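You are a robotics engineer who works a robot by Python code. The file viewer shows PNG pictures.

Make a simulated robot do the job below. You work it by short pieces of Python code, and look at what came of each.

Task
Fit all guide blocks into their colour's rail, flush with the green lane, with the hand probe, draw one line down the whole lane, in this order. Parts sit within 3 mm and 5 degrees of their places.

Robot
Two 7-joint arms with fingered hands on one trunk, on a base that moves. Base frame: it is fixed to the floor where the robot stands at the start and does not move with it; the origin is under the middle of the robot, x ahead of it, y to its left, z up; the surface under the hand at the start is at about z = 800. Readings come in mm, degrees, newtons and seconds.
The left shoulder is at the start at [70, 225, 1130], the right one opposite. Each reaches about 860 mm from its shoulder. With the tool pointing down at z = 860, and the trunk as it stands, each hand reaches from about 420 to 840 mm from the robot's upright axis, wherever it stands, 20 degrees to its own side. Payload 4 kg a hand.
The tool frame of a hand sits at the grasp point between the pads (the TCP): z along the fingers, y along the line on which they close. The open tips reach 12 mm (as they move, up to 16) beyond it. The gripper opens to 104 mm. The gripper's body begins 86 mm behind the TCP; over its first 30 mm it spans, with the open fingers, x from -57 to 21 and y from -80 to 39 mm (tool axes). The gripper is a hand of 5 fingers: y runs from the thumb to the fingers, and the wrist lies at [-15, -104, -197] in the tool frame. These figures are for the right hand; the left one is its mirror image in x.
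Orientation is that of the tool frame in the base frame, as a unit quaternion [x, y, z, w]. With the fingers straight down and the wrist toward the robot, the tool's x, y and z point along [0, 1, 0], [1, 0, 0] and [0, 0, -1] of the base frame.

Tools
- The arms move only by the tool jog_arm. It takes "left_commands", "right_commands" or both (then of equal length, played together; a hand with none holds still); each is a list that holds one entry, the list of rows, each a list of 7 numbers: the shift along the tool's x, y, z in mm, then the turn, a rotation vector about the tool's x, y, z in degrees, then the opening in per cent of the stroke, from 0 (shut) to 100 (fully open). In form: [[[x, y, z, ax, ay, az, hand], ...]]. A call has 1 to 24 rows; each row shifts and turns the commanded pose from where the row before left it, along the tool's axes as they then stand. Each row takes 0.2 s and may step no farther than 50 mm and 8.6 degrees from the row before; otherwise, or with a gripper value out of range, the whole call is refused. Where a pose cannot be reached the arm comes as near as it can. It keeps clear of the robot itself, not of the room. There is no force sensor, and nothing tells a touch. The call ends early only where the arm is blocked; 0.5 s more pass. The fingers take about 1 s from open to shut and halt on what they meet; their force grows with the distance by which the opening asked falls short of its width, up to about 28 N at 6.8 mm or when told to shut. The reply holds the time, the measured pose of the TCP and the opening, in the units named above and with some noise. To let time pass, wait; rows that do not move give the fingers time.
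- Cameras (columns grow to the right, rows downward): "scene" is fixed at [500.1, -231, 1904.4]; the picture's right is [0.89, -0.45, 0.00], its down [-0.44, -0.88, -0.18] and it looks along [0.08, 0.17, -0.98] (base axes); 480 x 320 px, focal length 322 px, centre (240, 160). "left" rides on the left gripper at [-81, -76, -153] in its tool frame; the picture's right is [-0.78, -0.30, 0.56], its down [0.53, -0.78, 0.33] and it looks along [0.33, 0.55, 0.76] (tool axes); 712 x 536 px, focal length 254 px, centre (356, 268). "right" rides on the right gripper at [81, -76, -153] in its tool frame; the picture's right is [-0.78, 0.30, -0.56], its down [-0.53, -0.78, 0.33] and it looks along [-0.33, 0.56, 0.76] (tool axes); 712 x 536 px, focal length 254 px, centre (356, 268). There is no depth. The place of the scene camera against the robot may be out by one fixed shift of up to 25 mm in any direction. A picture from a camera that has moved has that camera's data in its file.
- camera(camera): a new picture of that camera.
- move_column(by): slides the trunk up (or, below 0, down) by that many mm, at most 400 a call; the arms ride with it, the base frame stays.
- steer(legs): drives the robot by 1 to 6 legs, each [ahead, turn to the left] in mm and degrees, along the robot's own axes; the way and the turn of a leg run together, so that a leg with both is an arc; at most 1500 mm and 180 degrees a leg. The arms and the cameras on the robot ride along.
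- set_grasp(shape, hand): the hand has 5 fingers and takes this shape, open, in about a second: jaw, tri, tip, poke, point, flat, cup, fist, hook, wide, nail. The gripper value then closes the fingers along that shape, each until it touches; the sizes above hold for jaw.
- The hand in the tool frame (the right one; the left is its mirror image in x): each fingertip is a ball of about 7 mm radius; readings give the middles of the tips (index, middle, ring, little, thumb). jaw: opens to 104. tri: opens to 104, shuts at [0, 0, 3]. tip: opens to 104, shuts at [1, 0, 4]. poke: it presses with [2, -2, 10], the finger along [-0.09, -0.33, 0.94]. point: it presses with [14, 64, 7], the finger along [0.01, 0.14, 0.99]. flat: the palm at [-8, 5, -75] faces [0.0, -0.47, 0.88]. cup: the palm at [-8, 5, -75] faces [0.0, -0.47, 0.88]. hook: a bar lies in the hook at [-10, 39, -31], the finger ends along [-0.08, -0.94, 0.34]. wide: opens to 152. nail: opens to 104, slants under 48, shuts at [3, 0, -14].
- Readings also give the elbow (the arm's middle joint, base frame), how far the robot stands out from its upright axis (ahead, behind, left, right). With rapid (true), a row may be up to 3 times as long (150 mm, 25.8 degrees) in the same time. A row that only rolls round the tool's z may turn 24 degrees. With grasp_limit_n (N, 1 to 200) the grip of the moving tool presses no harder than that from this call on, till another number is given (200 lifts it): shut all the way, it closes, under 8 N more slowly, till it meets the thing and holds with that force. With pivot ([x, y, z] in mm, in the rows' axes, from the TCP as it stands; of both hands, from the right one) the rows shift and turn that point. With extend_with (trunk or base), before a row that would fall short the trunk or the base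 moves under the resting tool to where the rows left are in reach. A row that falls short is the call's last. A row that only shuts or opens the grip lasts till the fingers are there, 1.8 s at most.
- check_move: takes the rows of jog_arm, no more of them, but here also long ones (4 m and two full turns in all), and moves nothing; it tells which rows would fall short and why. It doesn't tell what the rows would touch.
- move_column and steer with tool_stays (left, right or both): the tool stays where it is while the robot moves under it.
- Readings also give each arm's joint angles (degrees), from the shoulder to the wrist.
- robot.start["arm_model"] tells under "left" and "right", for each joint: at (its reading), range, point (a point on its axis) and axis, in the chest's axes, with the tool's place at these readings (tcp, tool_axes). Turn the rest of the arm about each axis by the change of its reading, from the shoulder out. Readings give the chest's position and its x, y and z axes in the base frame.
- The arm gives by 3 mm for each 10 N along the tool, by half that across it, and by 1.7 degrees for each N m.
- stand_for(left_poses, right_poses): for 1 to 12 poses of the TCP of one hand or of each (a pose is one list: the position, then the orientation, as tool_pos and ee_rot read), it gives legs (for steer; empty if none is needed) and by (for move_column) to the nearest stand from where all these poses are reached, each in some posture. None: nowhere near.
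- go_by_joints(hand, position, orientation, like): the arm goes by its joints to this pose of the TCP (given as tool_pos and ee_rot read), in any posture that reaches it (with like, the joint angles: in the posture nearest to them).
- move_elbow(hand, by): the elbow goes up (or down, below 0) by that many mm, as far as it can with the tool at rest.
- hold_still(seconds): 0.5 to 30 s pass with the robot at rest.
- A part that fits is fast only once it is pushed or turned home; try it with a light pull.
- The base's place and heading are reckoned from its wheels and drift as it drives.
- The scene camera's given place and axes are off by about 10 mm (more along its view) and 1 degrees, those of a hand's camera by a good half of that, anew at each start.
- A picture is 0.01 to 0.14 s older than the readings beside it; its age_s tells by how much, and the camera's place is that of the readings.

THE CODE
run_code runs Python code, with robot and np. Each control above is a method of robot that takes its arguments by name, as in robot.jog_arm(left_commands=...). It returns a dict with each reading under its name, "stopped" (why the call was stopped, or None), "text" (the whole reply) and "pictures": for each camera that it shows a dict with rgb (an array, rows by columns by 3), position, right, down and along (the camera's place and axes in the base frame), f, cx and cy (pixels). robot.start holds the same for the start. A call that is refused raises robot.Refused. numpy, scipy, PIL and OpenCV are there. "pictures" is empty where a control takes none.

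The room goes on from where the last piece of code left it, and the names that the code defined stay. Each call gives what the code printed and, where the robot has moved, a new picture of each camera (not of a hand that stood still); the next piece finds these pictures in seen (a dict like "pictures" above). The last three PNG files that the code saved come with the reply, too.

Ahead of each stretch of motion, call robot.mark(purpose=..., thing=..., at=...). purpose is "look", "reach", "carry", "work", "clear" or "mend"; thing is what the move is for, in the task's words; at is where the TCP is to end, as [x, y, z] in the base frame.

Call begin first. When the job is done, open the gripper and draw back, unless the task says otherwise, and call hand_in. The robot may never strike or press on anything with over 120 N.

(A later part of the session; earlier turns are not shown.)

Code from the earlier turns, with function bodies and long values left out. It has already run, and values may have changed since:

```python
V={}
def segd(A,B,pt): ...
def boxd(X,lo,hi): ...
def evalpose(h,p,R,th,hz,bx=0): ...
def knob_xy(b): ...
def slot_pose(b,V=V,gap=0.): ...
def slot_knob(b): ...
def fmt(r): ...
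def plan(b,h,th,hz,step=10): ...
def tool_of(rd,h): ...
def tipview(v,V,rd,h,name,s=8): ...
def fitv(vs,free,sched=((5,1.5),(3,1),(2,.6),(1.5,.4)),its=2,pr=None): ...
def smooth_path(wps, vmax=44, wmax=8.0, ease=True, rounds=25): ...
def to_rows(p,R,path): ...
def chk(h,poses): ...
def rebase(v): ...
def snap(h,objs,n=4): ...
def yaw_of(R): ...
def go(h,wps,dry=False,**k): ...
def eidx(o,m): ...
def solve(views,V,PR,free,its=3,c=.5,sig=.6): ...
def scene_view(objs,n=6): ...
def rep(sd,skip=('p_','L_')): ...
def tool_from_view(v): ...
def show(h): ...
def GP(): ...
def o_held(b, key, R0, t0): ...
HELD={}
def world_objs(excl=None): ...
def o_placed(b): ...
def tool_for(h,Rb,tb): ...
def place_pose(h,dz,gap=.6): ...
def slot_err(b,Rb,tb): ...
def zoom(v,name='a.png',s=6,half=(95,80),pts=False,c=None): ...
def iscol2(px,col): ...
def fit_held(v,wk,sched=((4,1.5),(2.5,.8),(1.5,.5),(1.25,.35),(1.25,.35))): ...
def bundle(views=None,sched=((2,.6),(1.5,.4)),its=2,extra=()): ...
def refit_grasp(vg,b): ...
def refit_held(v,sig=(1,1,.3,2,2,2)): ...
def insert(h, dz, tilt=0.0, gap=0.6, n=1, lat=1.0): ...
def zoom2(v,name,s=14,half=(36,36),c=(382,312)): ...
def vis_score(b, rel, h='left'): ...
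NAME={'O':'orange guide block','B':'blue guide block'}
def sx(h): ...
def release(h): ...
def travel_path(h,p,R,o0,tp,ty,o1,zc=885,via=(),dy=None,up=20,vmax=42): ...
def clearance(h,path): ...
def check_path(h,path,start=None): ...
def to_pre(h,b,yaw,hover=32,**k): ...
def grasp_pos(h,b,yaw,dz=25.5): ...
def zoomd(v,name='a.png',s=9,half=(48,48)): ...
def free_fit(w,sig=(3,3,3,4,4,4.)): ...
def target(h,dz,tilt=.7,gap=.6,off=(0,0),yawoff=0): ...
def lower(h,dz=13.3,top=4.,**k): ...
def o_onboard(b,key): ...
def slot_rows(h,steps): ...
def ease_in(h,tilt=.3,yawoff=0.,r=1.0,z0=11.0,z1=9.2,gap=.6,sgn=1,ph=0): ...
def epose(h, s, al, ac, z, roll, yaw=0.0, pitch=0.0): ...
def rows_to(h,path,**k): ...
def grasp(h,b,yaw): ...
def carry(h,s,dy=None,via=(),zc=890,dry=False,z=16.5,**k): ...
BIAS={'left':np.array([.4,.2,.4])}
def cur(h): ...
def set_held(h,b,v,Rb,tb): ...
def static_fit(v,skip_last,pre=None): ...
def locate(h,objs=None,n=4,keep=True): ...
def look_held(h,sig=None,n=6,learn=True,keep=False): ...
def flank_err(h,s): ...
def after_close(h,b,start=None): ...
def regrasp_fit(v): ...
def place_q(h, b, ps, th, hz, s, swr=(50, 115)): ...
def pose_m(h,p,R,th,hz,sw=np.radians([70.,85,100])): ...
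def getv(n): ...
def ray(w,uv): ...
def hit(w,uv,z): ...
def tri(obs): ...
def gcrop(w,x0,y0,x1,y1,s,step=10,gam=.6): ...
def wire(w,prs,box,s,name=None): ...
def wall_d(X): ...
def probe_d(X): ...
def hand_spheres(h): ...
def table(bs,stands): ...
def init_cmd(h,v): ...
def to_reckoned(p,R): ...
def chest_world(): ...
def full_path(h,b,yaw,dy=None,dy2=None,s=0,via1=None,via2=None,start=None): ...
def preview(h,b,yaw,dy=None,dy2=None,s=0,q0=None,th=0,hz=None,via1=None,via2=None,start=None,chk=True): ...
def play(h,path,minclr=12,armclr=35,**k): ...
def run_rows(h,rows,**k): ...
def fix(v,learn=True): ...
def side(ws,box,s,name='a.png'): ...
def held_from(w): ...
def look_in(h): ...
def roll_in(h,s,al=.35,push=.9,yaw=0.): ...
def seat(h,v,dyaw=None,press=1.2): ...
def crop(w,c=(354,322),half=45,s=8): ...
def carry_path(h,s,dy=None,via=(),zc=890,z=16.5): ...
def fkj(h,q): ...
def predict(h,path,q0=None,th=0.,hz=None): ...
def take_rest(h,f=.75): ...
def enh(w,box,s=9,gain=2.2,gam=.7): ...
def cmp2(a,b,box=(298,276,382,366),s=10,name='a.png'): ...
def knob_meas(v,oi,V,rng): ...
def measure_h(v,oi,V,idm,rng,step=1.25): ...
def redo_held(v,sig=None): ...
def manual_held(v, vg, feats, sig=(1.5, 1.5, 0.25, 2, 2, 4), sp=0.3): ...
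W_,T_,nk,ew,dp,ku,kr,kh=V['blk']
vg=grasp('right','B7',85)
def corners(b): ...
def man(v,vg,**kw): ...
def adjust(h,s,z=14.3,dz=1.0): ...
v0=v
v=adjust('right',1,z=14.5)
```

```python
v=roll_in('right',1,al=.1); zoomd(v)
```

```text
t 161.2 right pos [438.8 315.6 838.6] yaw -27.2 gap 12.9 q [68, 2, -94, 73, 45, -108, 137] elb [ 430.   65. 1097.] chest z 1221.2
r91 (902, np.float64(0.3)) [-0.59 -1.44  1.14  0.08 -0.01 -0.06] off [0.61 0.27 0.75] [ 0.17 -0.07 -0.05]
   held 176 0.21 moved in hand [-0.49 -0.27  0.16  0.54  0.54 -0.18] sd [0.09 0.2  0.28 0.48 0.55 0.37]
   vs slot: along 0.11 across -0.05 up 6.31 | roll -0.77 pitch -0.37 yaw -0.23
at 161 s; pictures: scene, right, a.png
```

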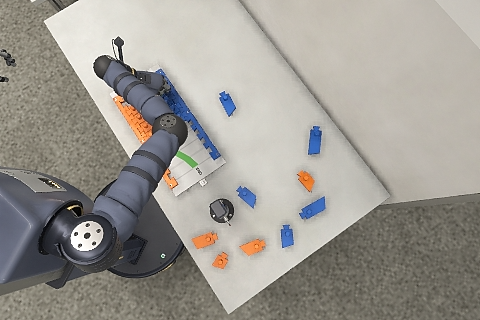

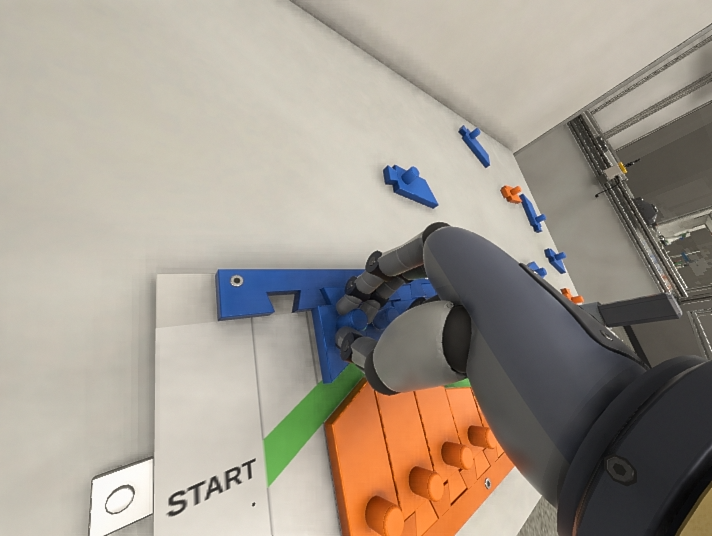

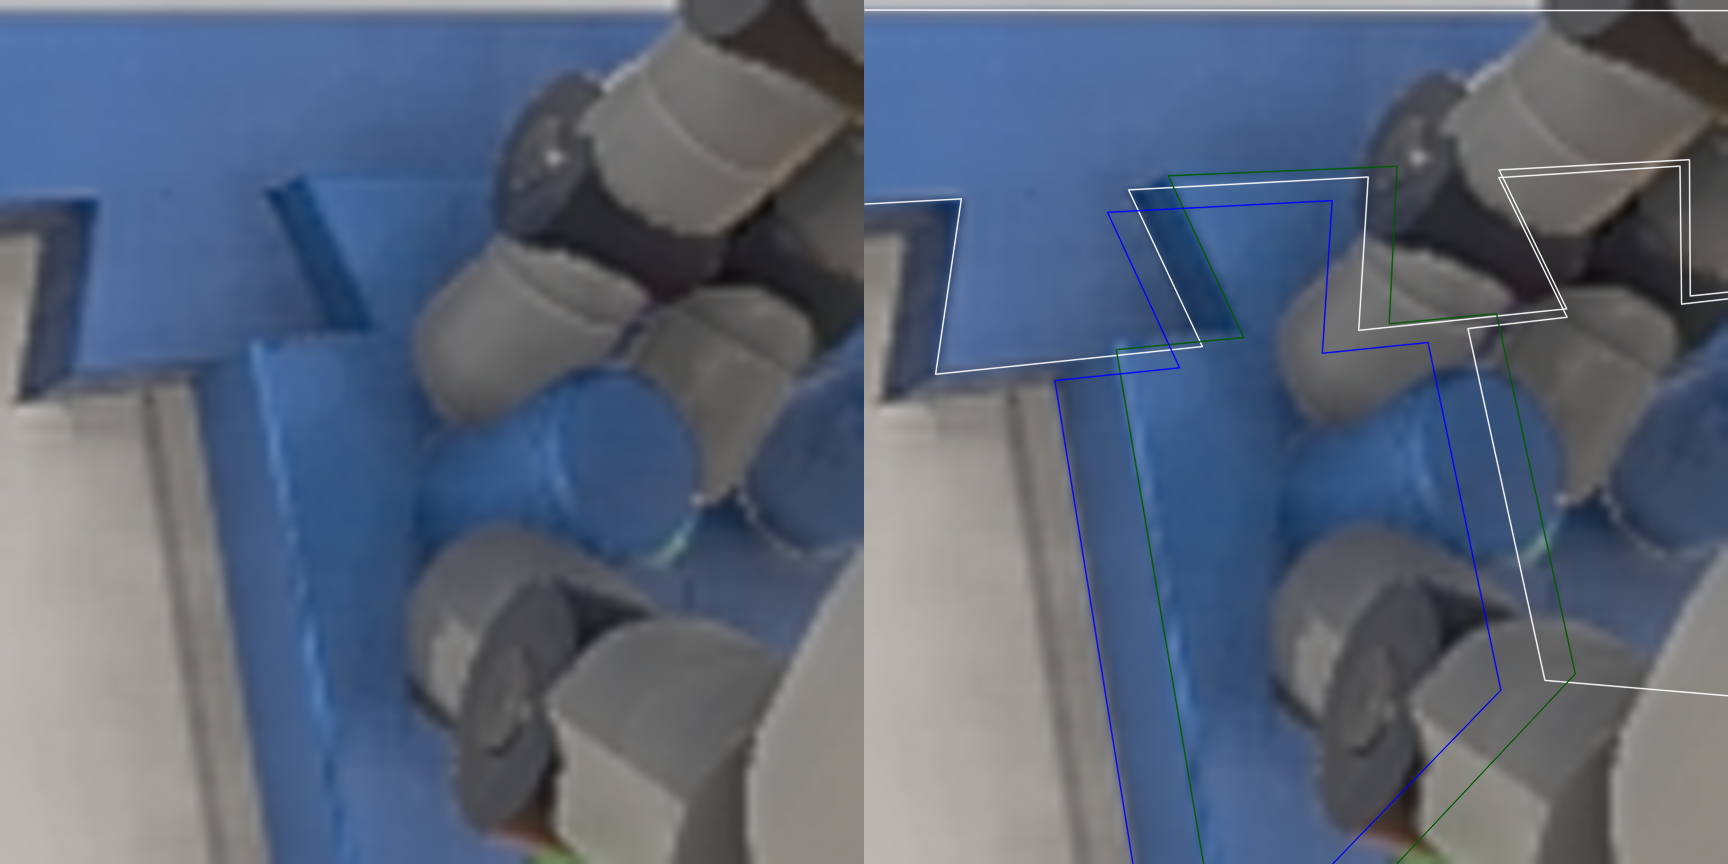

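```python
v=seat('right',v); zoomd(v); BB=BIAS['right'].copy()
for yaw in (70,80,90,100,110,120):
    F,_=preview('right','B9',yaw,s=1)
```

```text
t 162.3 right pos [437.8 316.4 833.4] yaw -27.2 gap 12.4 q [68, 2, -94, 72, 44, -108, 137] elb [ 428.   61. 1092.] chest z 1221.3
r92 (907, np.float64(0.3)) [ 0.49 -2.12  0.25 -0.03 -0.02 -0.08] off [0.6  0.3  1.84] [ 0.09 -0.14 -0.21]
   held 161 0.25 moved in hand [-0.63  0.29  0.18 -2.8  -1.77  0.47] sd [0.11 0.2  0.31 0.37 0.68 0.4 ]
   vs slot: along 0.18 across 0.53 up 0.85 | roll 2.34 pitch 1.05 yaw 0.24
B9 pick 70 place -35 rel 137 rows 16 18 hand clr (5, 345) (26, 345) arm clr 52.0 65.0  every row is in reach
     q pick [  73.  102. -115.  110.  118.  -18.  -55.] place [  68.   -2.  -88.   66.   45. -106.  142.] elbow [ 415.   82. 1098.] min margin [91. 15. 32.  9. 46.  2. 30.]
B9 pick 80 place -25 rel 147 rows 17 18 hand clr (14, 346) (31, 346) arm clr 63.0 76.0  every row is in reach
     q pick [  80.  101. -120.  106.  126.  -27.  -71.] place [  67.    1.  -88.   72.   40. -104.  135.] elbow [ 424.   69. 1092.] min margin [90. 19. 27. 10. 38.  3. 36.]
B9 pick 90 place -15 rel 157 rows 18 18 hand clr (27, 348) (41, 348) arm clr 71.0 77.0  every row is in reach
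     q pick [  84.   99. -123.  103.  130.  -35.  -82.] place [  68.    4.  -91.   77.   38. -100.  130.] elbow [ 436.   57. 1096.] min margin [86. 22. 24. 10. 34.  3. 36.]
B9 pick 100 place -5 rel 167 rows 20 18 hand clr (40, 339) (51, 339) arm clr 73.0 81.0  every row is in reach
     q pick [  87.   97. -124.   99.  132.  -42.  -91.] place [ 69.   7. -93.  82.  36. -96. 124.] elbow [ 447.   44. 1100.] min margin [82. 25. 23. 11. 32.  3. 36.]
B9 pick 110 place 5 rel 177 rows 21 18 hand clr (49, 321) (52, 321) arm clr 74.0 87.0  every row is in reach
     q pick [  88.   94. -125.   96.  133.  -49.  -99.] place [ 70.  10. -95.  86.  34. -90. 118.] elbow [ 458.   31. 1105.] min margin [79. 26. 22. 12. 31.  3. 36.]
B9 pick 120 place 15 rel -173 rows 22 18 hand clr (47, 305) (47, 305) arm clr 77.0 94.0  every row is in reach
     q pick [  89.   91. -125.   93.  134.  -55. -106.] place [ 71.  13. -98.  90.  32. -84. 112.] elbow [ 469.   18. 1111.] min margin [77. 26. 22. 13. 30.  3. 36.]
at 162 s; pictures: scene, right, a.png
```

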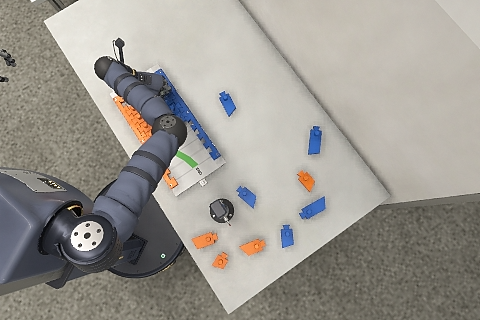

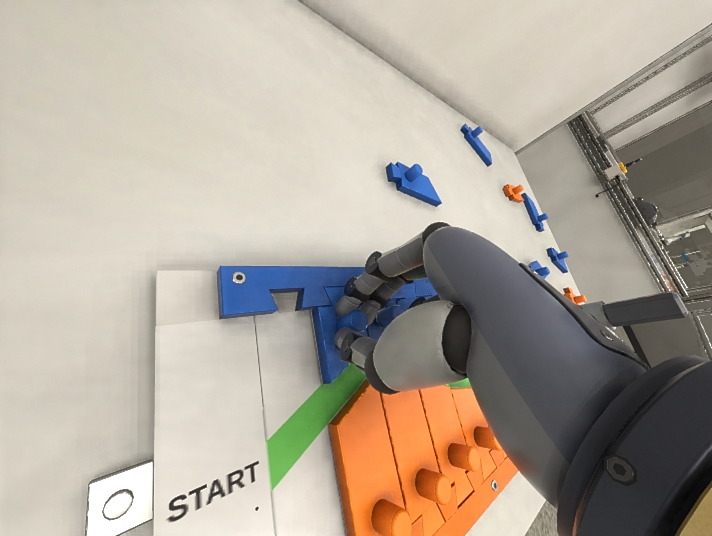

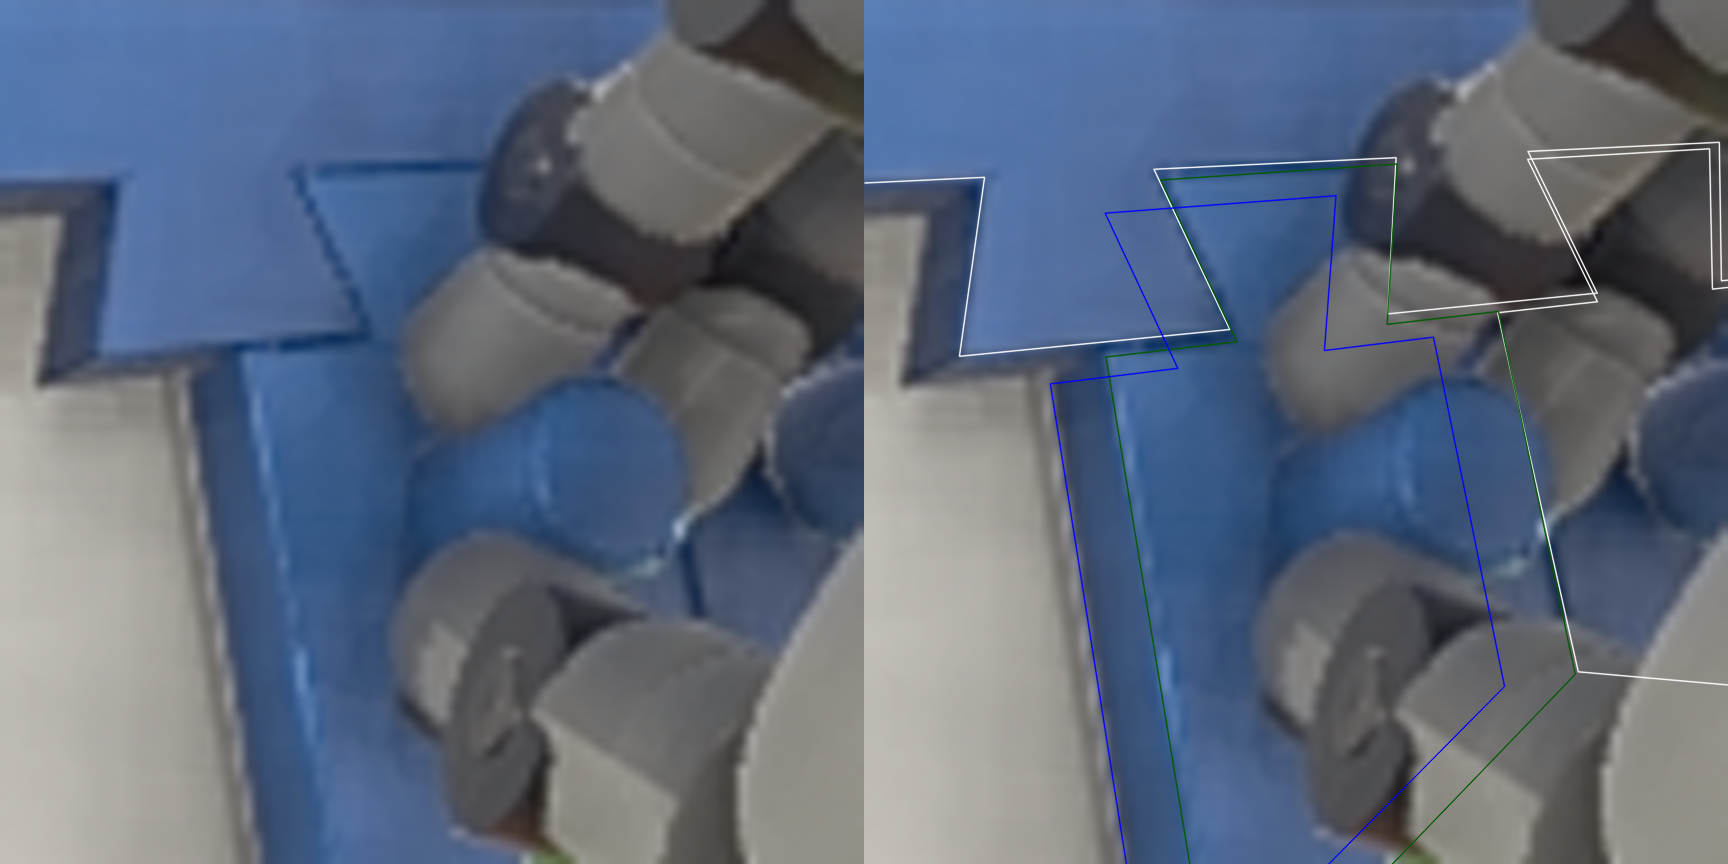

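```python
for yaw in (85,90,95):
    F,_=preview('right','B9',yaw,s=1,via1=[(460,270,888),(575,-40,888),(562,-115,886)],via2=[(560,-110,890),(560,-20,890),(445,315,890)])
```

```text
B9 pick 85 place -20 rel 152 rows 18 18 hand clr (20, 302) (36, 312) arm clr 69.0 81.0  every row is in reach
     q pick [  87.  101. -125.  105.  126.  -32.  -75.] place [  68.    2.  -91.   74.   41. -101.  133.] elbow [ 432.   64. 1098.] min margin [83. 20. 22. 17. 38.  3. 36.]
B9 pick 90 place -15 rel 157 rows 18 18 hand clr (27, 302) (41, 311) arm clr 75.0 86.0  every row is in reach
     q pick [  87.  100. -125.  103.  129.  -35.  -81.] place [  68.    4.  -92.   77.   40. -100.  131.] elbow [ 437.   58. 1100.] min margin [83. 22. 22. 17. 35.  3. 36.]
B9 pick 95 place -10 rel 162 rows 19 18 hand clr (34, 302) (46, 311) arm clr 81.0 92.0  every row is in reach
     q pick [  88.   98. -125.  101.  131.  -39.  -86.] place [ 69.   5. -93.  80.  38. -97. 128.] elbow [ 443.   52. 1101.] min margin [82. 23. 22. 17. 33.  3. 36.]
at 162 s; pictures: scene
```

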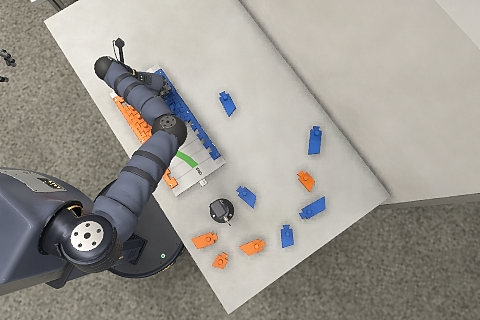

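```python
v=to_pre('right','B9',95,via=[(460,270,888),(570,-40,888),(558,-115,886)]); zoom(v,'a.png',4,(140,110),True)
```

```text
19 rows, clearance probe/wall (52, 307) arm 88 forecast q [  88.  102. -119.  104.  125.  -44.  -80.]
t 167.5 right pos [ 538.3 -153.2  860.5] yaw 94.4 gap 31.7 q [96, 104, -124, 106, 122, -46, -77] elb [ 346. -428. 1201.] chest z 1220.1
r93 (853, np.float64(0.27)) [-1.71  0.85 -0.25 -0.1  -0.07 -0.05] off [-4.05  2.52  1.6 ] [ 0.09 -0.09 -0.19]
block moved [ 0.06 -0.04  0.07] {'q_B7': [0.01, -0.31, -0.74], 'q_B1': [-0.17, 0.13, 1.36], 'q_O2': [-0.71, -0.13, 0.69]}
at 167 s; pictures: scene, right, a.png
```

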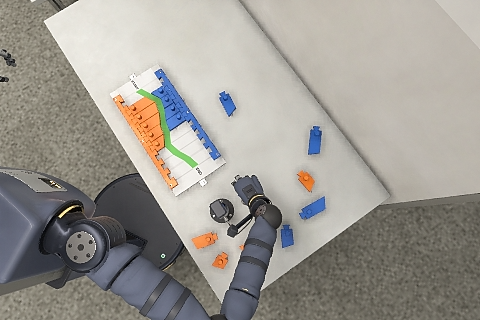

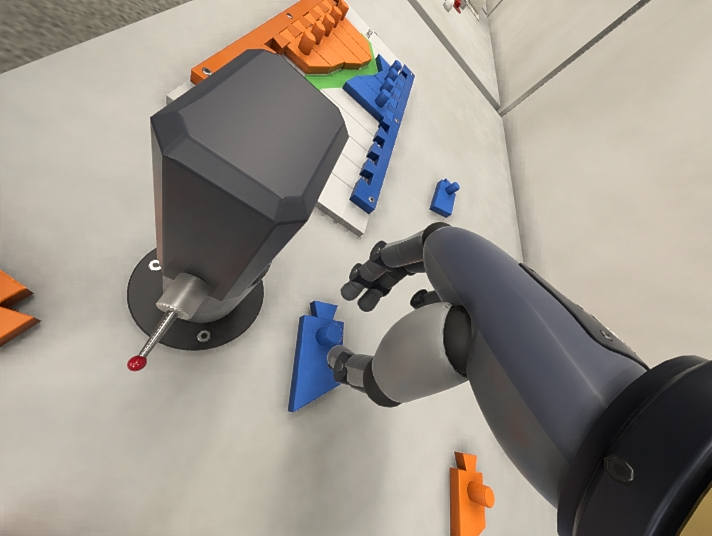

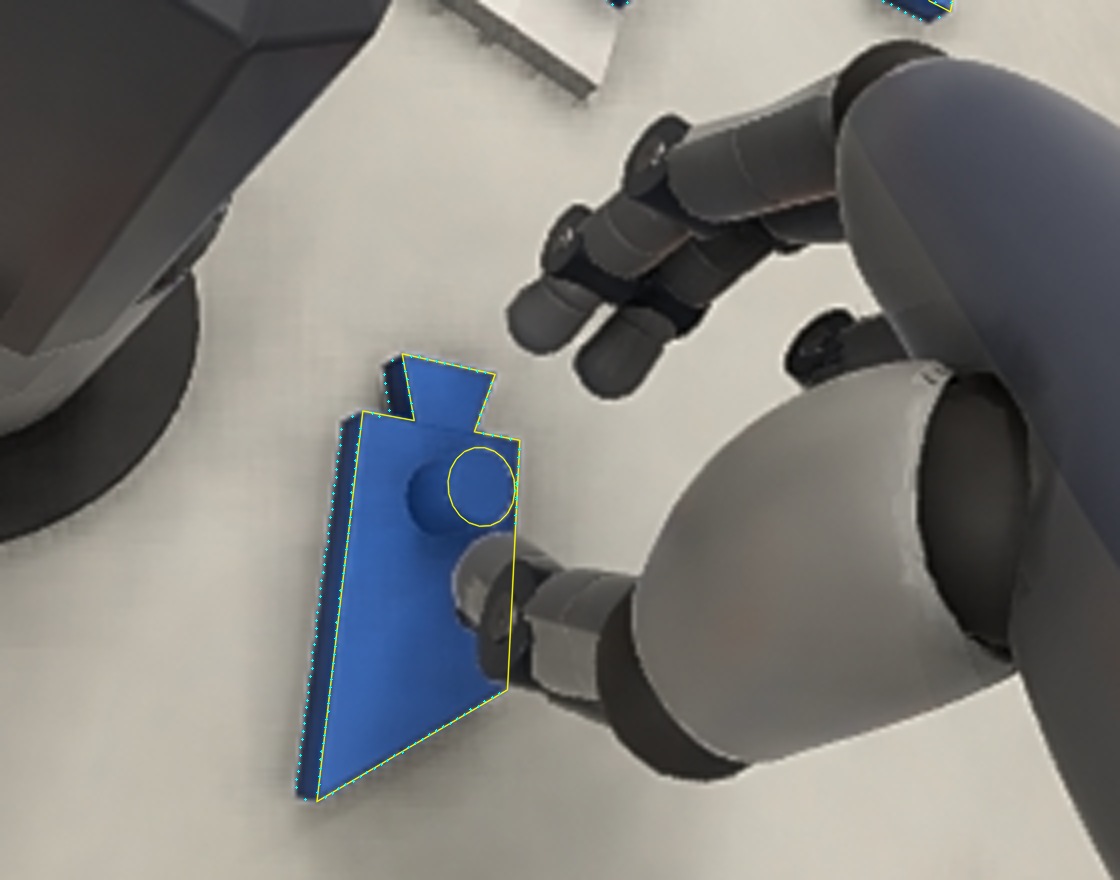

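```python
take_rest('right',.7); BIAS['right'][2]-=.4
vg=grasp('right','B9',95); zoom(vg,'a.png',7,(80,80),True)
```

```text
rest [-2.68  1.14  0.72] bias [-2.16  1.95  0.05]
t 169.6 right pos [ 543.1 -156.9  827.3] yaw 94.4 gap 10.0 q [92, 99, -128, 101, 130, -40, -86] elb [ 368. -411. 1208.] chest z 1220.6
   tips [9.1, 12.4, 3.9] [-10.0, 9.7, 3.3] [0.9, -8.1, 1.8]
   fit 301 0.24 knob in tool [1.14 1.84 3.65] sd z 0.14
r95 (365, np.float64(0.18)) [-1.6   1.5  -1.15 -0.06 -0.04 -0.02] off [ 0.87 -0.28 -0.38] [ 0.07 -0.1  -0.14] shifted by [ 0.53  0.68 -1.81]
at 170 s; pictures: scene, right, a.png
```

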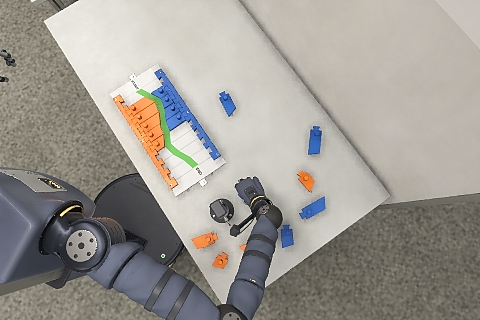

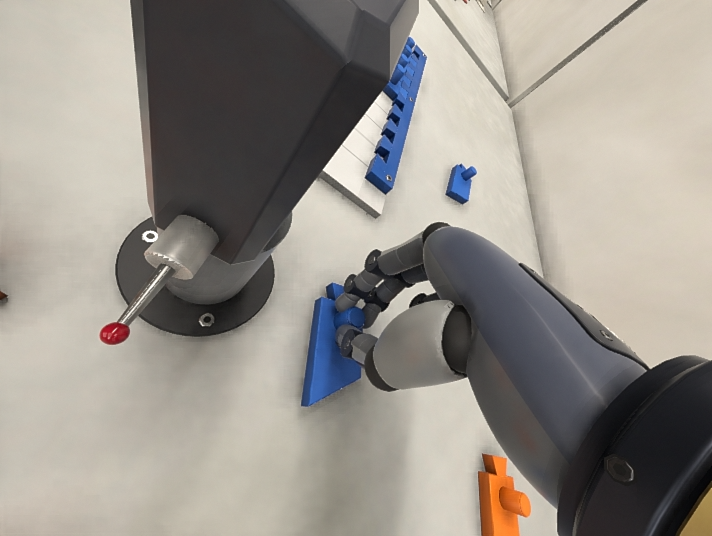

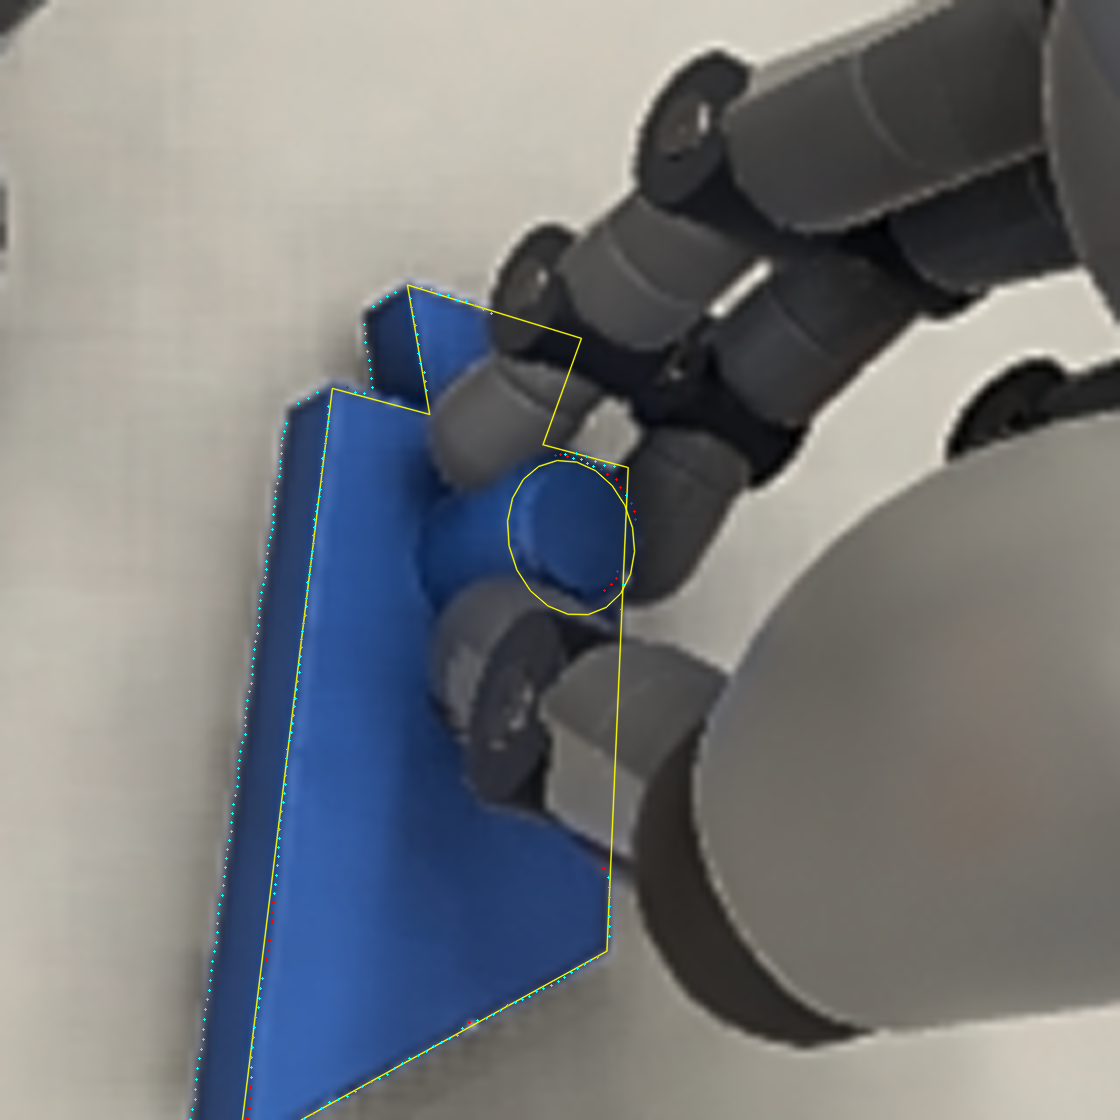

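```python
BIAS['right']=BB.copy()
v=carry('right',1,z=17,via=[(556,-110,890),(556,-20,890),(445,315,890)]); cmp2(vg,v,box=(296,276,384,412),s=8)
```

```text
17 rows, clearance probe/wall (47, 314) arm 88 forecast q [ 70.   6. -94.  82.  39. -97. 128.]
t 173.5 right pos [430.9 351.4 856.2] yaw -9.1 gap 9.9 q [70, 6, -94, 82, 39, -98, 128] elb [ 444.   47. 1109.] chest z 1219.0
r96 (735, np.float64(0.36)) [ 0.44 -0.35 -1.67 -0.    0.04 -0.01] off [-0.2   0.11  0.91] [-0.01 -0.14 -0.09]
   held 260 0.3 moved in hand [-0.66  0.51 -0.03 -0.16  0.86  3.9 ] sd [0.09 0.09 0.18 0.3  0.38 0.14]
   vs slot: along 1.57 across -2.95 up 18.85 | roll -6.93 pitch -0.96 yaw 3.75
   low flank: along 0.97 toward low side -3.50 height 17.60
at 174 s; pictures: scene, right, a.png
```

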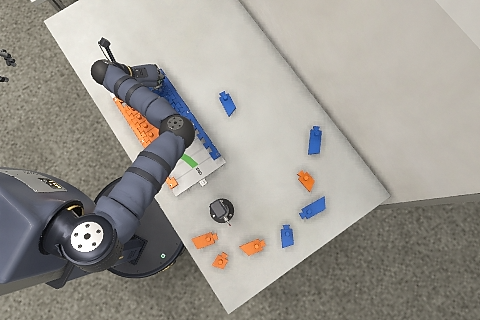

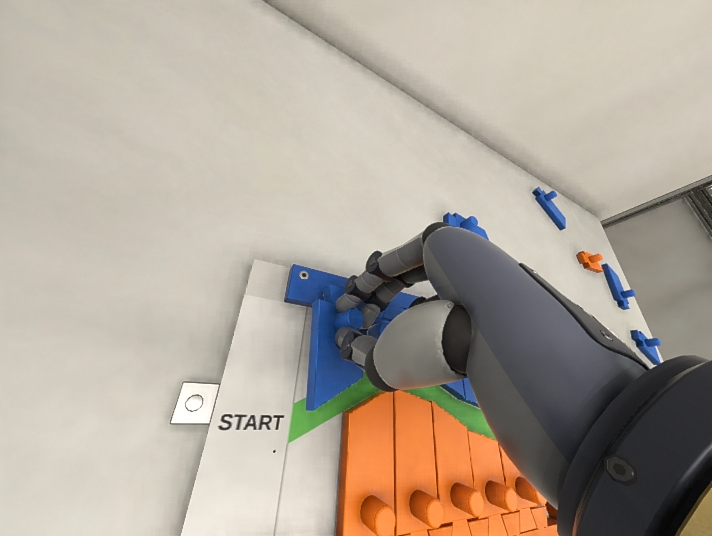

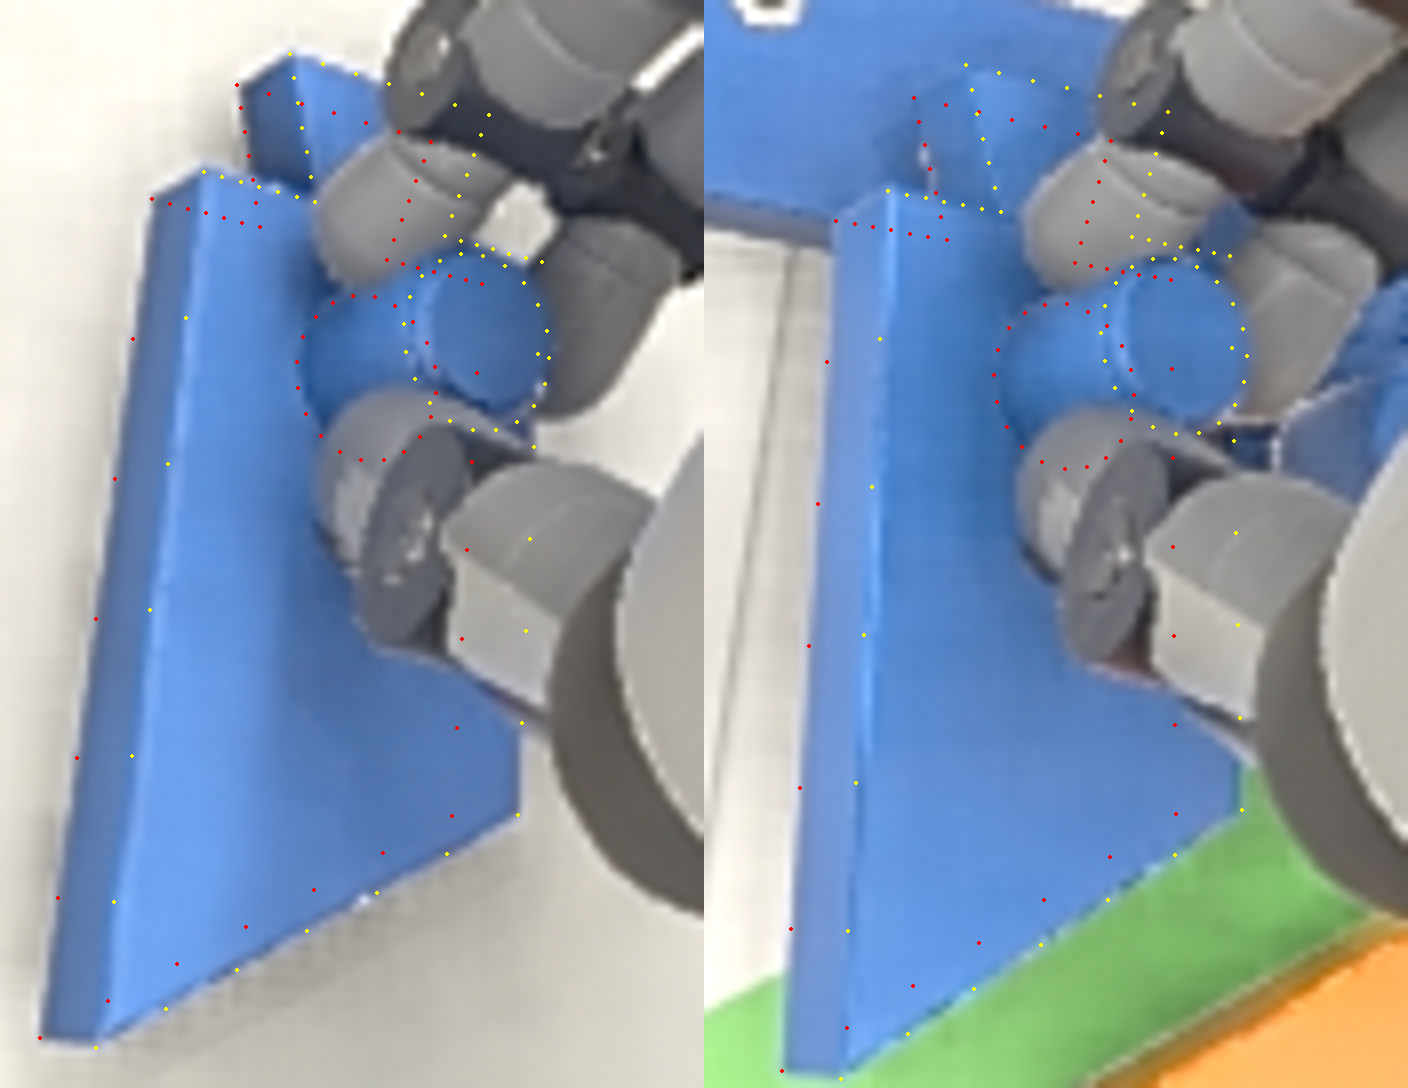

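```python
v0=v; v=adjust('right',1,z=14.5); cmp2(v0,v,box=(296,276,384,412),s=8)
```

```text
t 174.2 right pos [431.8 351.6 852.4] yaw -12.7 gap 11.2 q [69, 5, -94, 80, 38, -100, 131] elb [ 438.   49. 1102.] chest z 1219.0
r97 (732, np.float64(0.32)) [ 0.1  -1.55 -0.81  0.02 -0.04 -0.03] off [ 0.02 -0.37  0.48] [0.08 0.02 0.11]
   held 247 0.26 moved in hand [-0.35  0.4   0.09  1.12  1.24  0.48] sd [0.08 0.1  0.18 0.34 0.36 0.14]
   vs slot: along 0.61 across -1.91 up 16.48 | roll -8.36 pitch 0.21 yaw 0.43
   low flank: along 0.54 toward low side -2.06 height 15.11
at 174 s; pictures: scene, right, a.png
```

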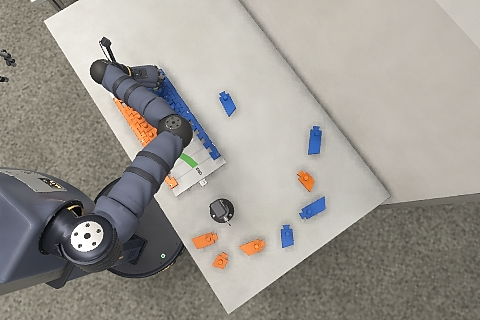

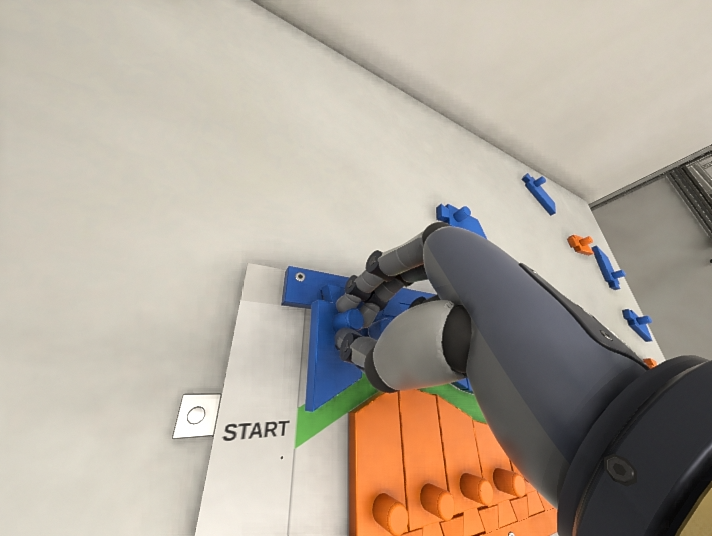

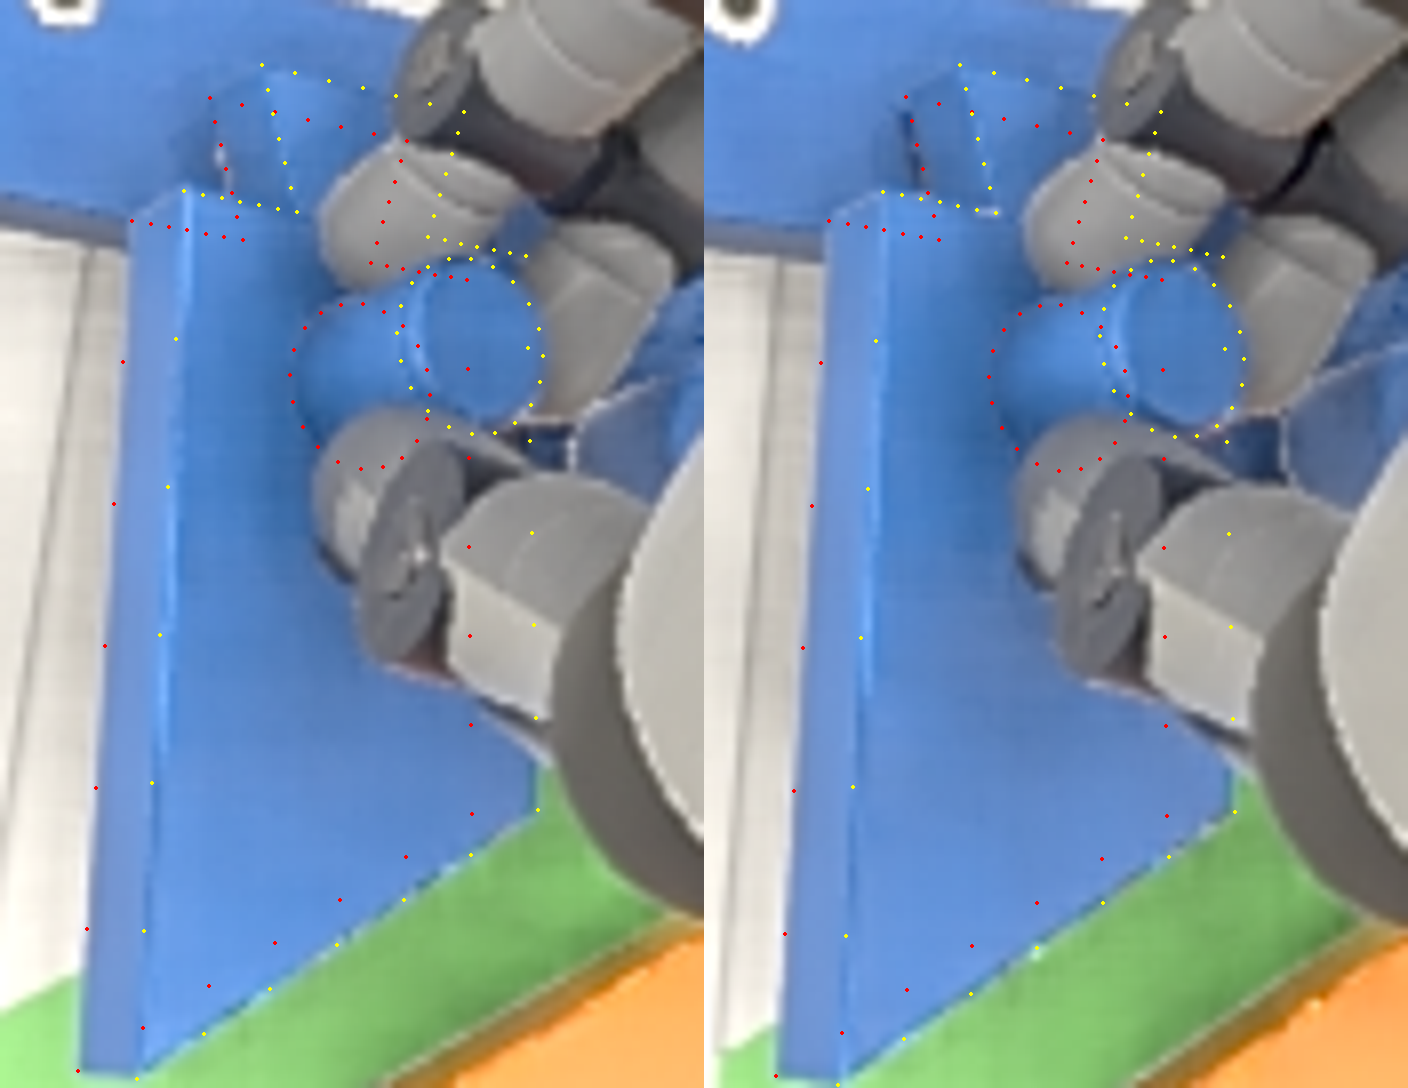

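```python
v=roll_in('right',1,al=.25); zoomd(v)
```

```text
t 176.1 right pos [432.6 353.8 841.8] yaw -13.1 gap 9.4 q [69, -1, -95, 70, 41, -102, 124] elb [ 418.   77. 1099.] chest z 1219.0
r98 (689, np.float64(0.41)) [ 0.58 -2.06 -0.95  0.09  0.02 -0.02] off [ 1.1   0.08 -0.19] [-0.14  0.01  0.1 ]
   held 263 0.23 moved in hand [-0.56  0.13 -0.1  -0.56 -0.33  0.54] sd [0.1  0.14 0.22 0.32 0.38 0.19]
   vs slot: along -0.54 across 0.12 up 5.26 | roll 0.74 pitch 0.22 yaw 0.63
at 176 s; pictures: scene, right, a.png
```

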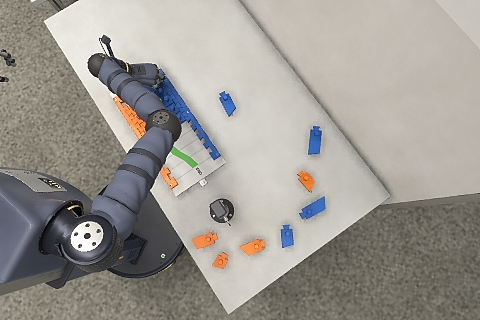

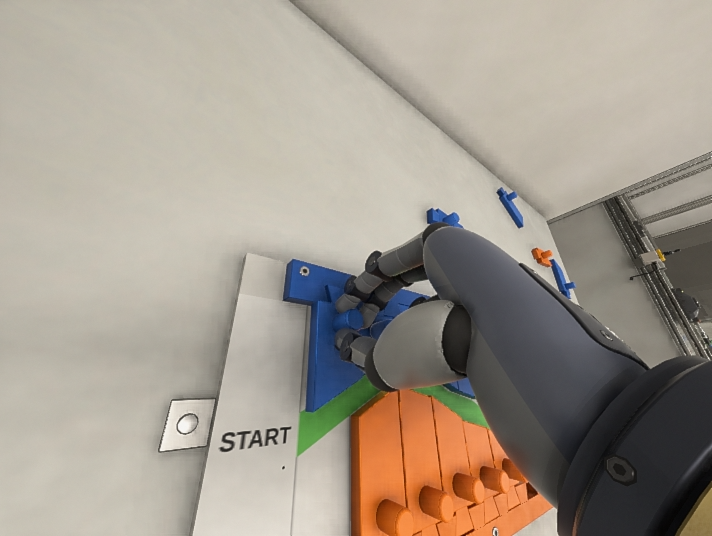

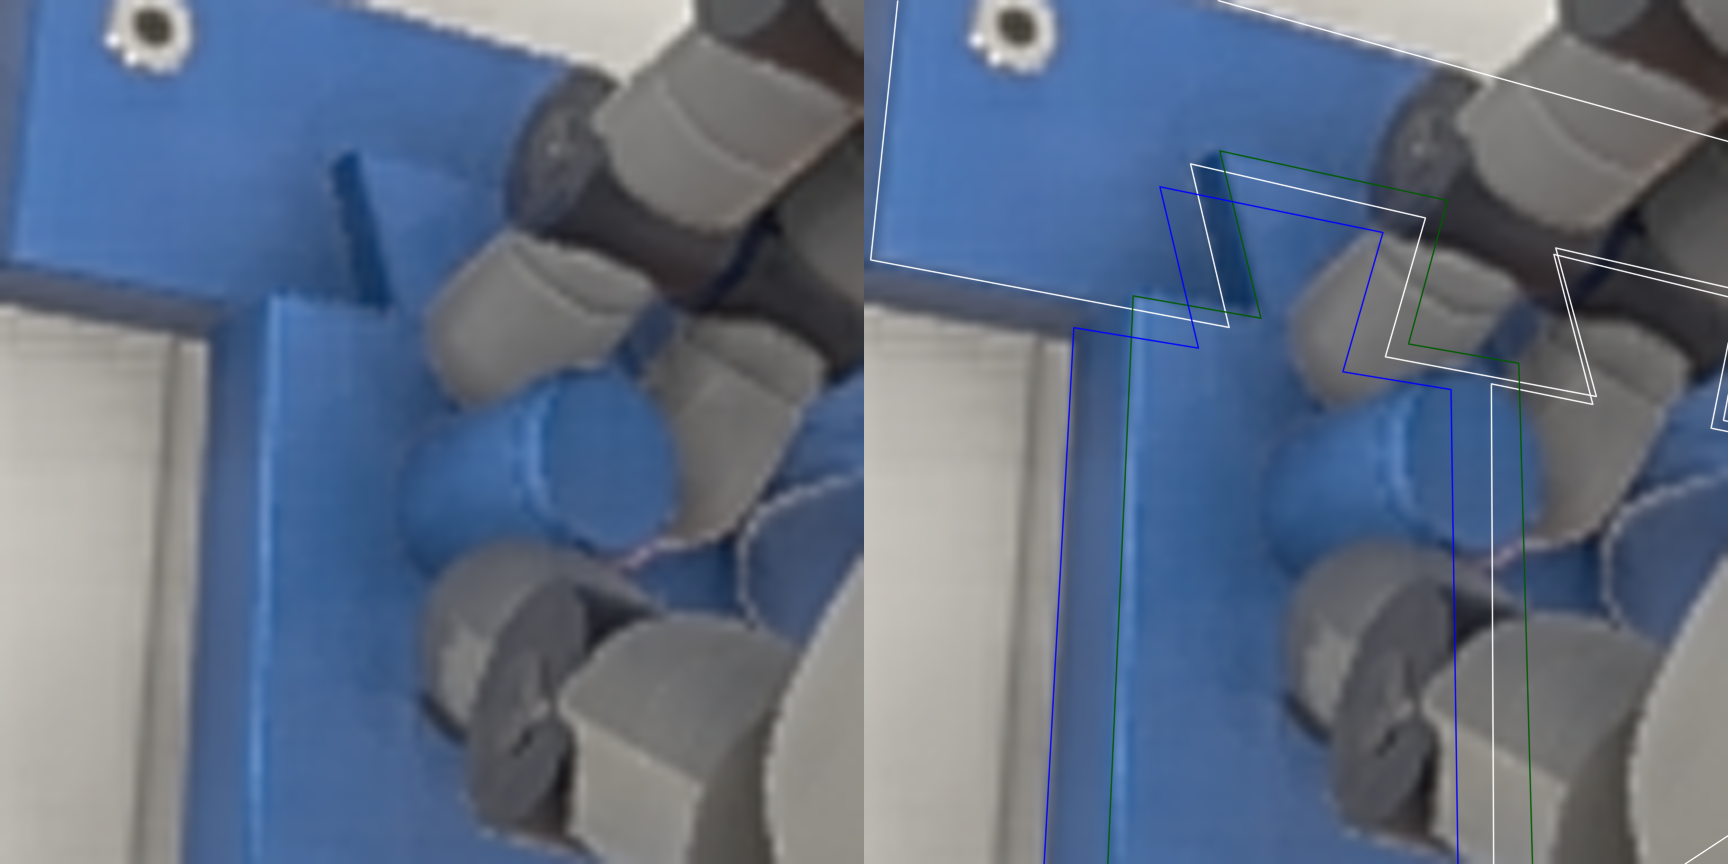

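```python
v=seat('right',v); zoomd(v); BB=BIAS['right'].copy()
for yaw in (-70,-50,-30,-10,10):
    F,_=preview('right','B6',yaw,s=-1,dy2=186,chk=False)
for yaw in (80,100,120,140):
    F,_=preview('right','B6',yaw,s=-1,dy2=-174,chk=False)
```

```text
t 177.2 right pos [432.5 352.9 835.6] yaw -13.6 gap 9.5 q [69, -2, -95, 69, 40, -102, 125] elb [ 417.   78. 1100.] chest z 1219.0
r99 (671, np.float64(0.46)) [ 0.52 -1.94 -0.    0.05 -0.05 -0.02] off [ 0.82 -0.6   1.  ] [-0.15 -0.17 -0.03]
   held 245 0.21 moved in hand [-0.05 -0.02 -0.02 -0.77 -0.81  0.55] sd [0.11 0.18 0.29 0.32 0.47 0.23]
   vs slot: along -0.46 across 1.11 up 0.12 | roll 1.65 pitch 1.09 yaw 0.61
B6 pick -70 place 116 rel -72 rows 21 28 hand clr (106, 175) (67, 176) arm clr 111.0 79.0  
     q pick [ 59.  83. -90.  82.  54. -75. 123.] place [ 69.  53. -91. 104.  90. -49. -31.] elbow [ 509. -203. 1141.] min margin [98. 22. 53. 17. 70.  2. 34.]
B6 pick -50 place 136 rel -52 rows 21 28 hand clr (98, 214) (74, 214) arm clr 104.0 84.0  
     q pick [ 61.  88. -96.  89.  47. -62. 112.] place [ 67.  48. -87.  96. 102. -62. -58.] elbow [ 510. -179. 1127.] min margin [98. 22. 51. 22. 59.  4. 39.]
B6 pick -30 place 156 rel -32 rows 21 28 hand clr (89, 218) (74, 218) arm clr 95.0 94.0  
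     q pick [  63.   93. -102.   91.   42.  -47.   99.] place [ 67.  42. -86.  87. 108. -75. -78.] elbow [ 512. -145. 1121.] min margin [98. 22. 45. 23. 53.  6. 43.]
B6 pick -10 place 176 rel -12 rows 21 28 hand clr (82, 214) (71, 214) arm clr 87.0 114.0  
     q pick [  66.   97. -106.   90.   43.  -30.   81.] place [ 72.  36. -93.  80. 114. -84. -96.] elbow [ 514. -104. 1134.] min margin [97. 22. 41. 21. 47.  7. 45.]
B6 pick 10 place -164 rel 8 rows 21 28 hand clr (78, 214) (78, 214) arm clr 85.0 136.0  
     q pick [  63.   98. -105.   85.   69.  -14.   39.] place [  79.   29. -104.   74.  118.  -90. -114.] elbow [ 513.  -61. 1156.] min margin [89. 22. 42. 19. 39.  8. 47.]
B6 pick 80 place -94 rel 78 rows 21 27 hand clr (76, 203) (68, 203) arm clr 89.0 81.0 UNREACHABLE 
     q pick [  52.   81.  -94.   42.  162.  -65. -109.] place [nan nan nan nan nan nan nan] elbow [nan nan nan] min margin [83. 22. 26. 16.  2.  2.  3.]
B6 pick 100 place -74 rel 98 rows 21 27 hand clr (74, 196) (67, 196) arm clr 92.0 80.0 UNREACHABLE 
     q pick [  55.   65. -101.   12.  162.  -90. -128.] place [nan nan nan nan nan nan nan] elbow [nan nan nan] min margin [84. 22. 30. 10.  2.  2.  2.]
B6 pick 120 place -54 rel 118 rows 21 27 hand clr (75, 162) (68, 162) arm clr 98.0 81.0 UNREACHABLE 
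     q pick [nan nan nan nan nan nan nan] place [nan nan nan nan nan nan nan] elbow [nan nan nan] min margin [23.  5. 33.  9. 10.  9. 33.]
B6 pick 140 place -34 rel 138 rows 23 27 hand clr (78, 133) (71, 133) arm clr 101.0 3.0 UNREACHABLE 
     q pick [nan nan nan nan nan nan nan] place [  75.   23. -105.  102.   59. -113.  153.] elbow [ 501.  -32. 1137.] min margin [63. 22. 34. 12. 20.  2. 16.]
at 177 s; pictures: scene, right, a.png
```

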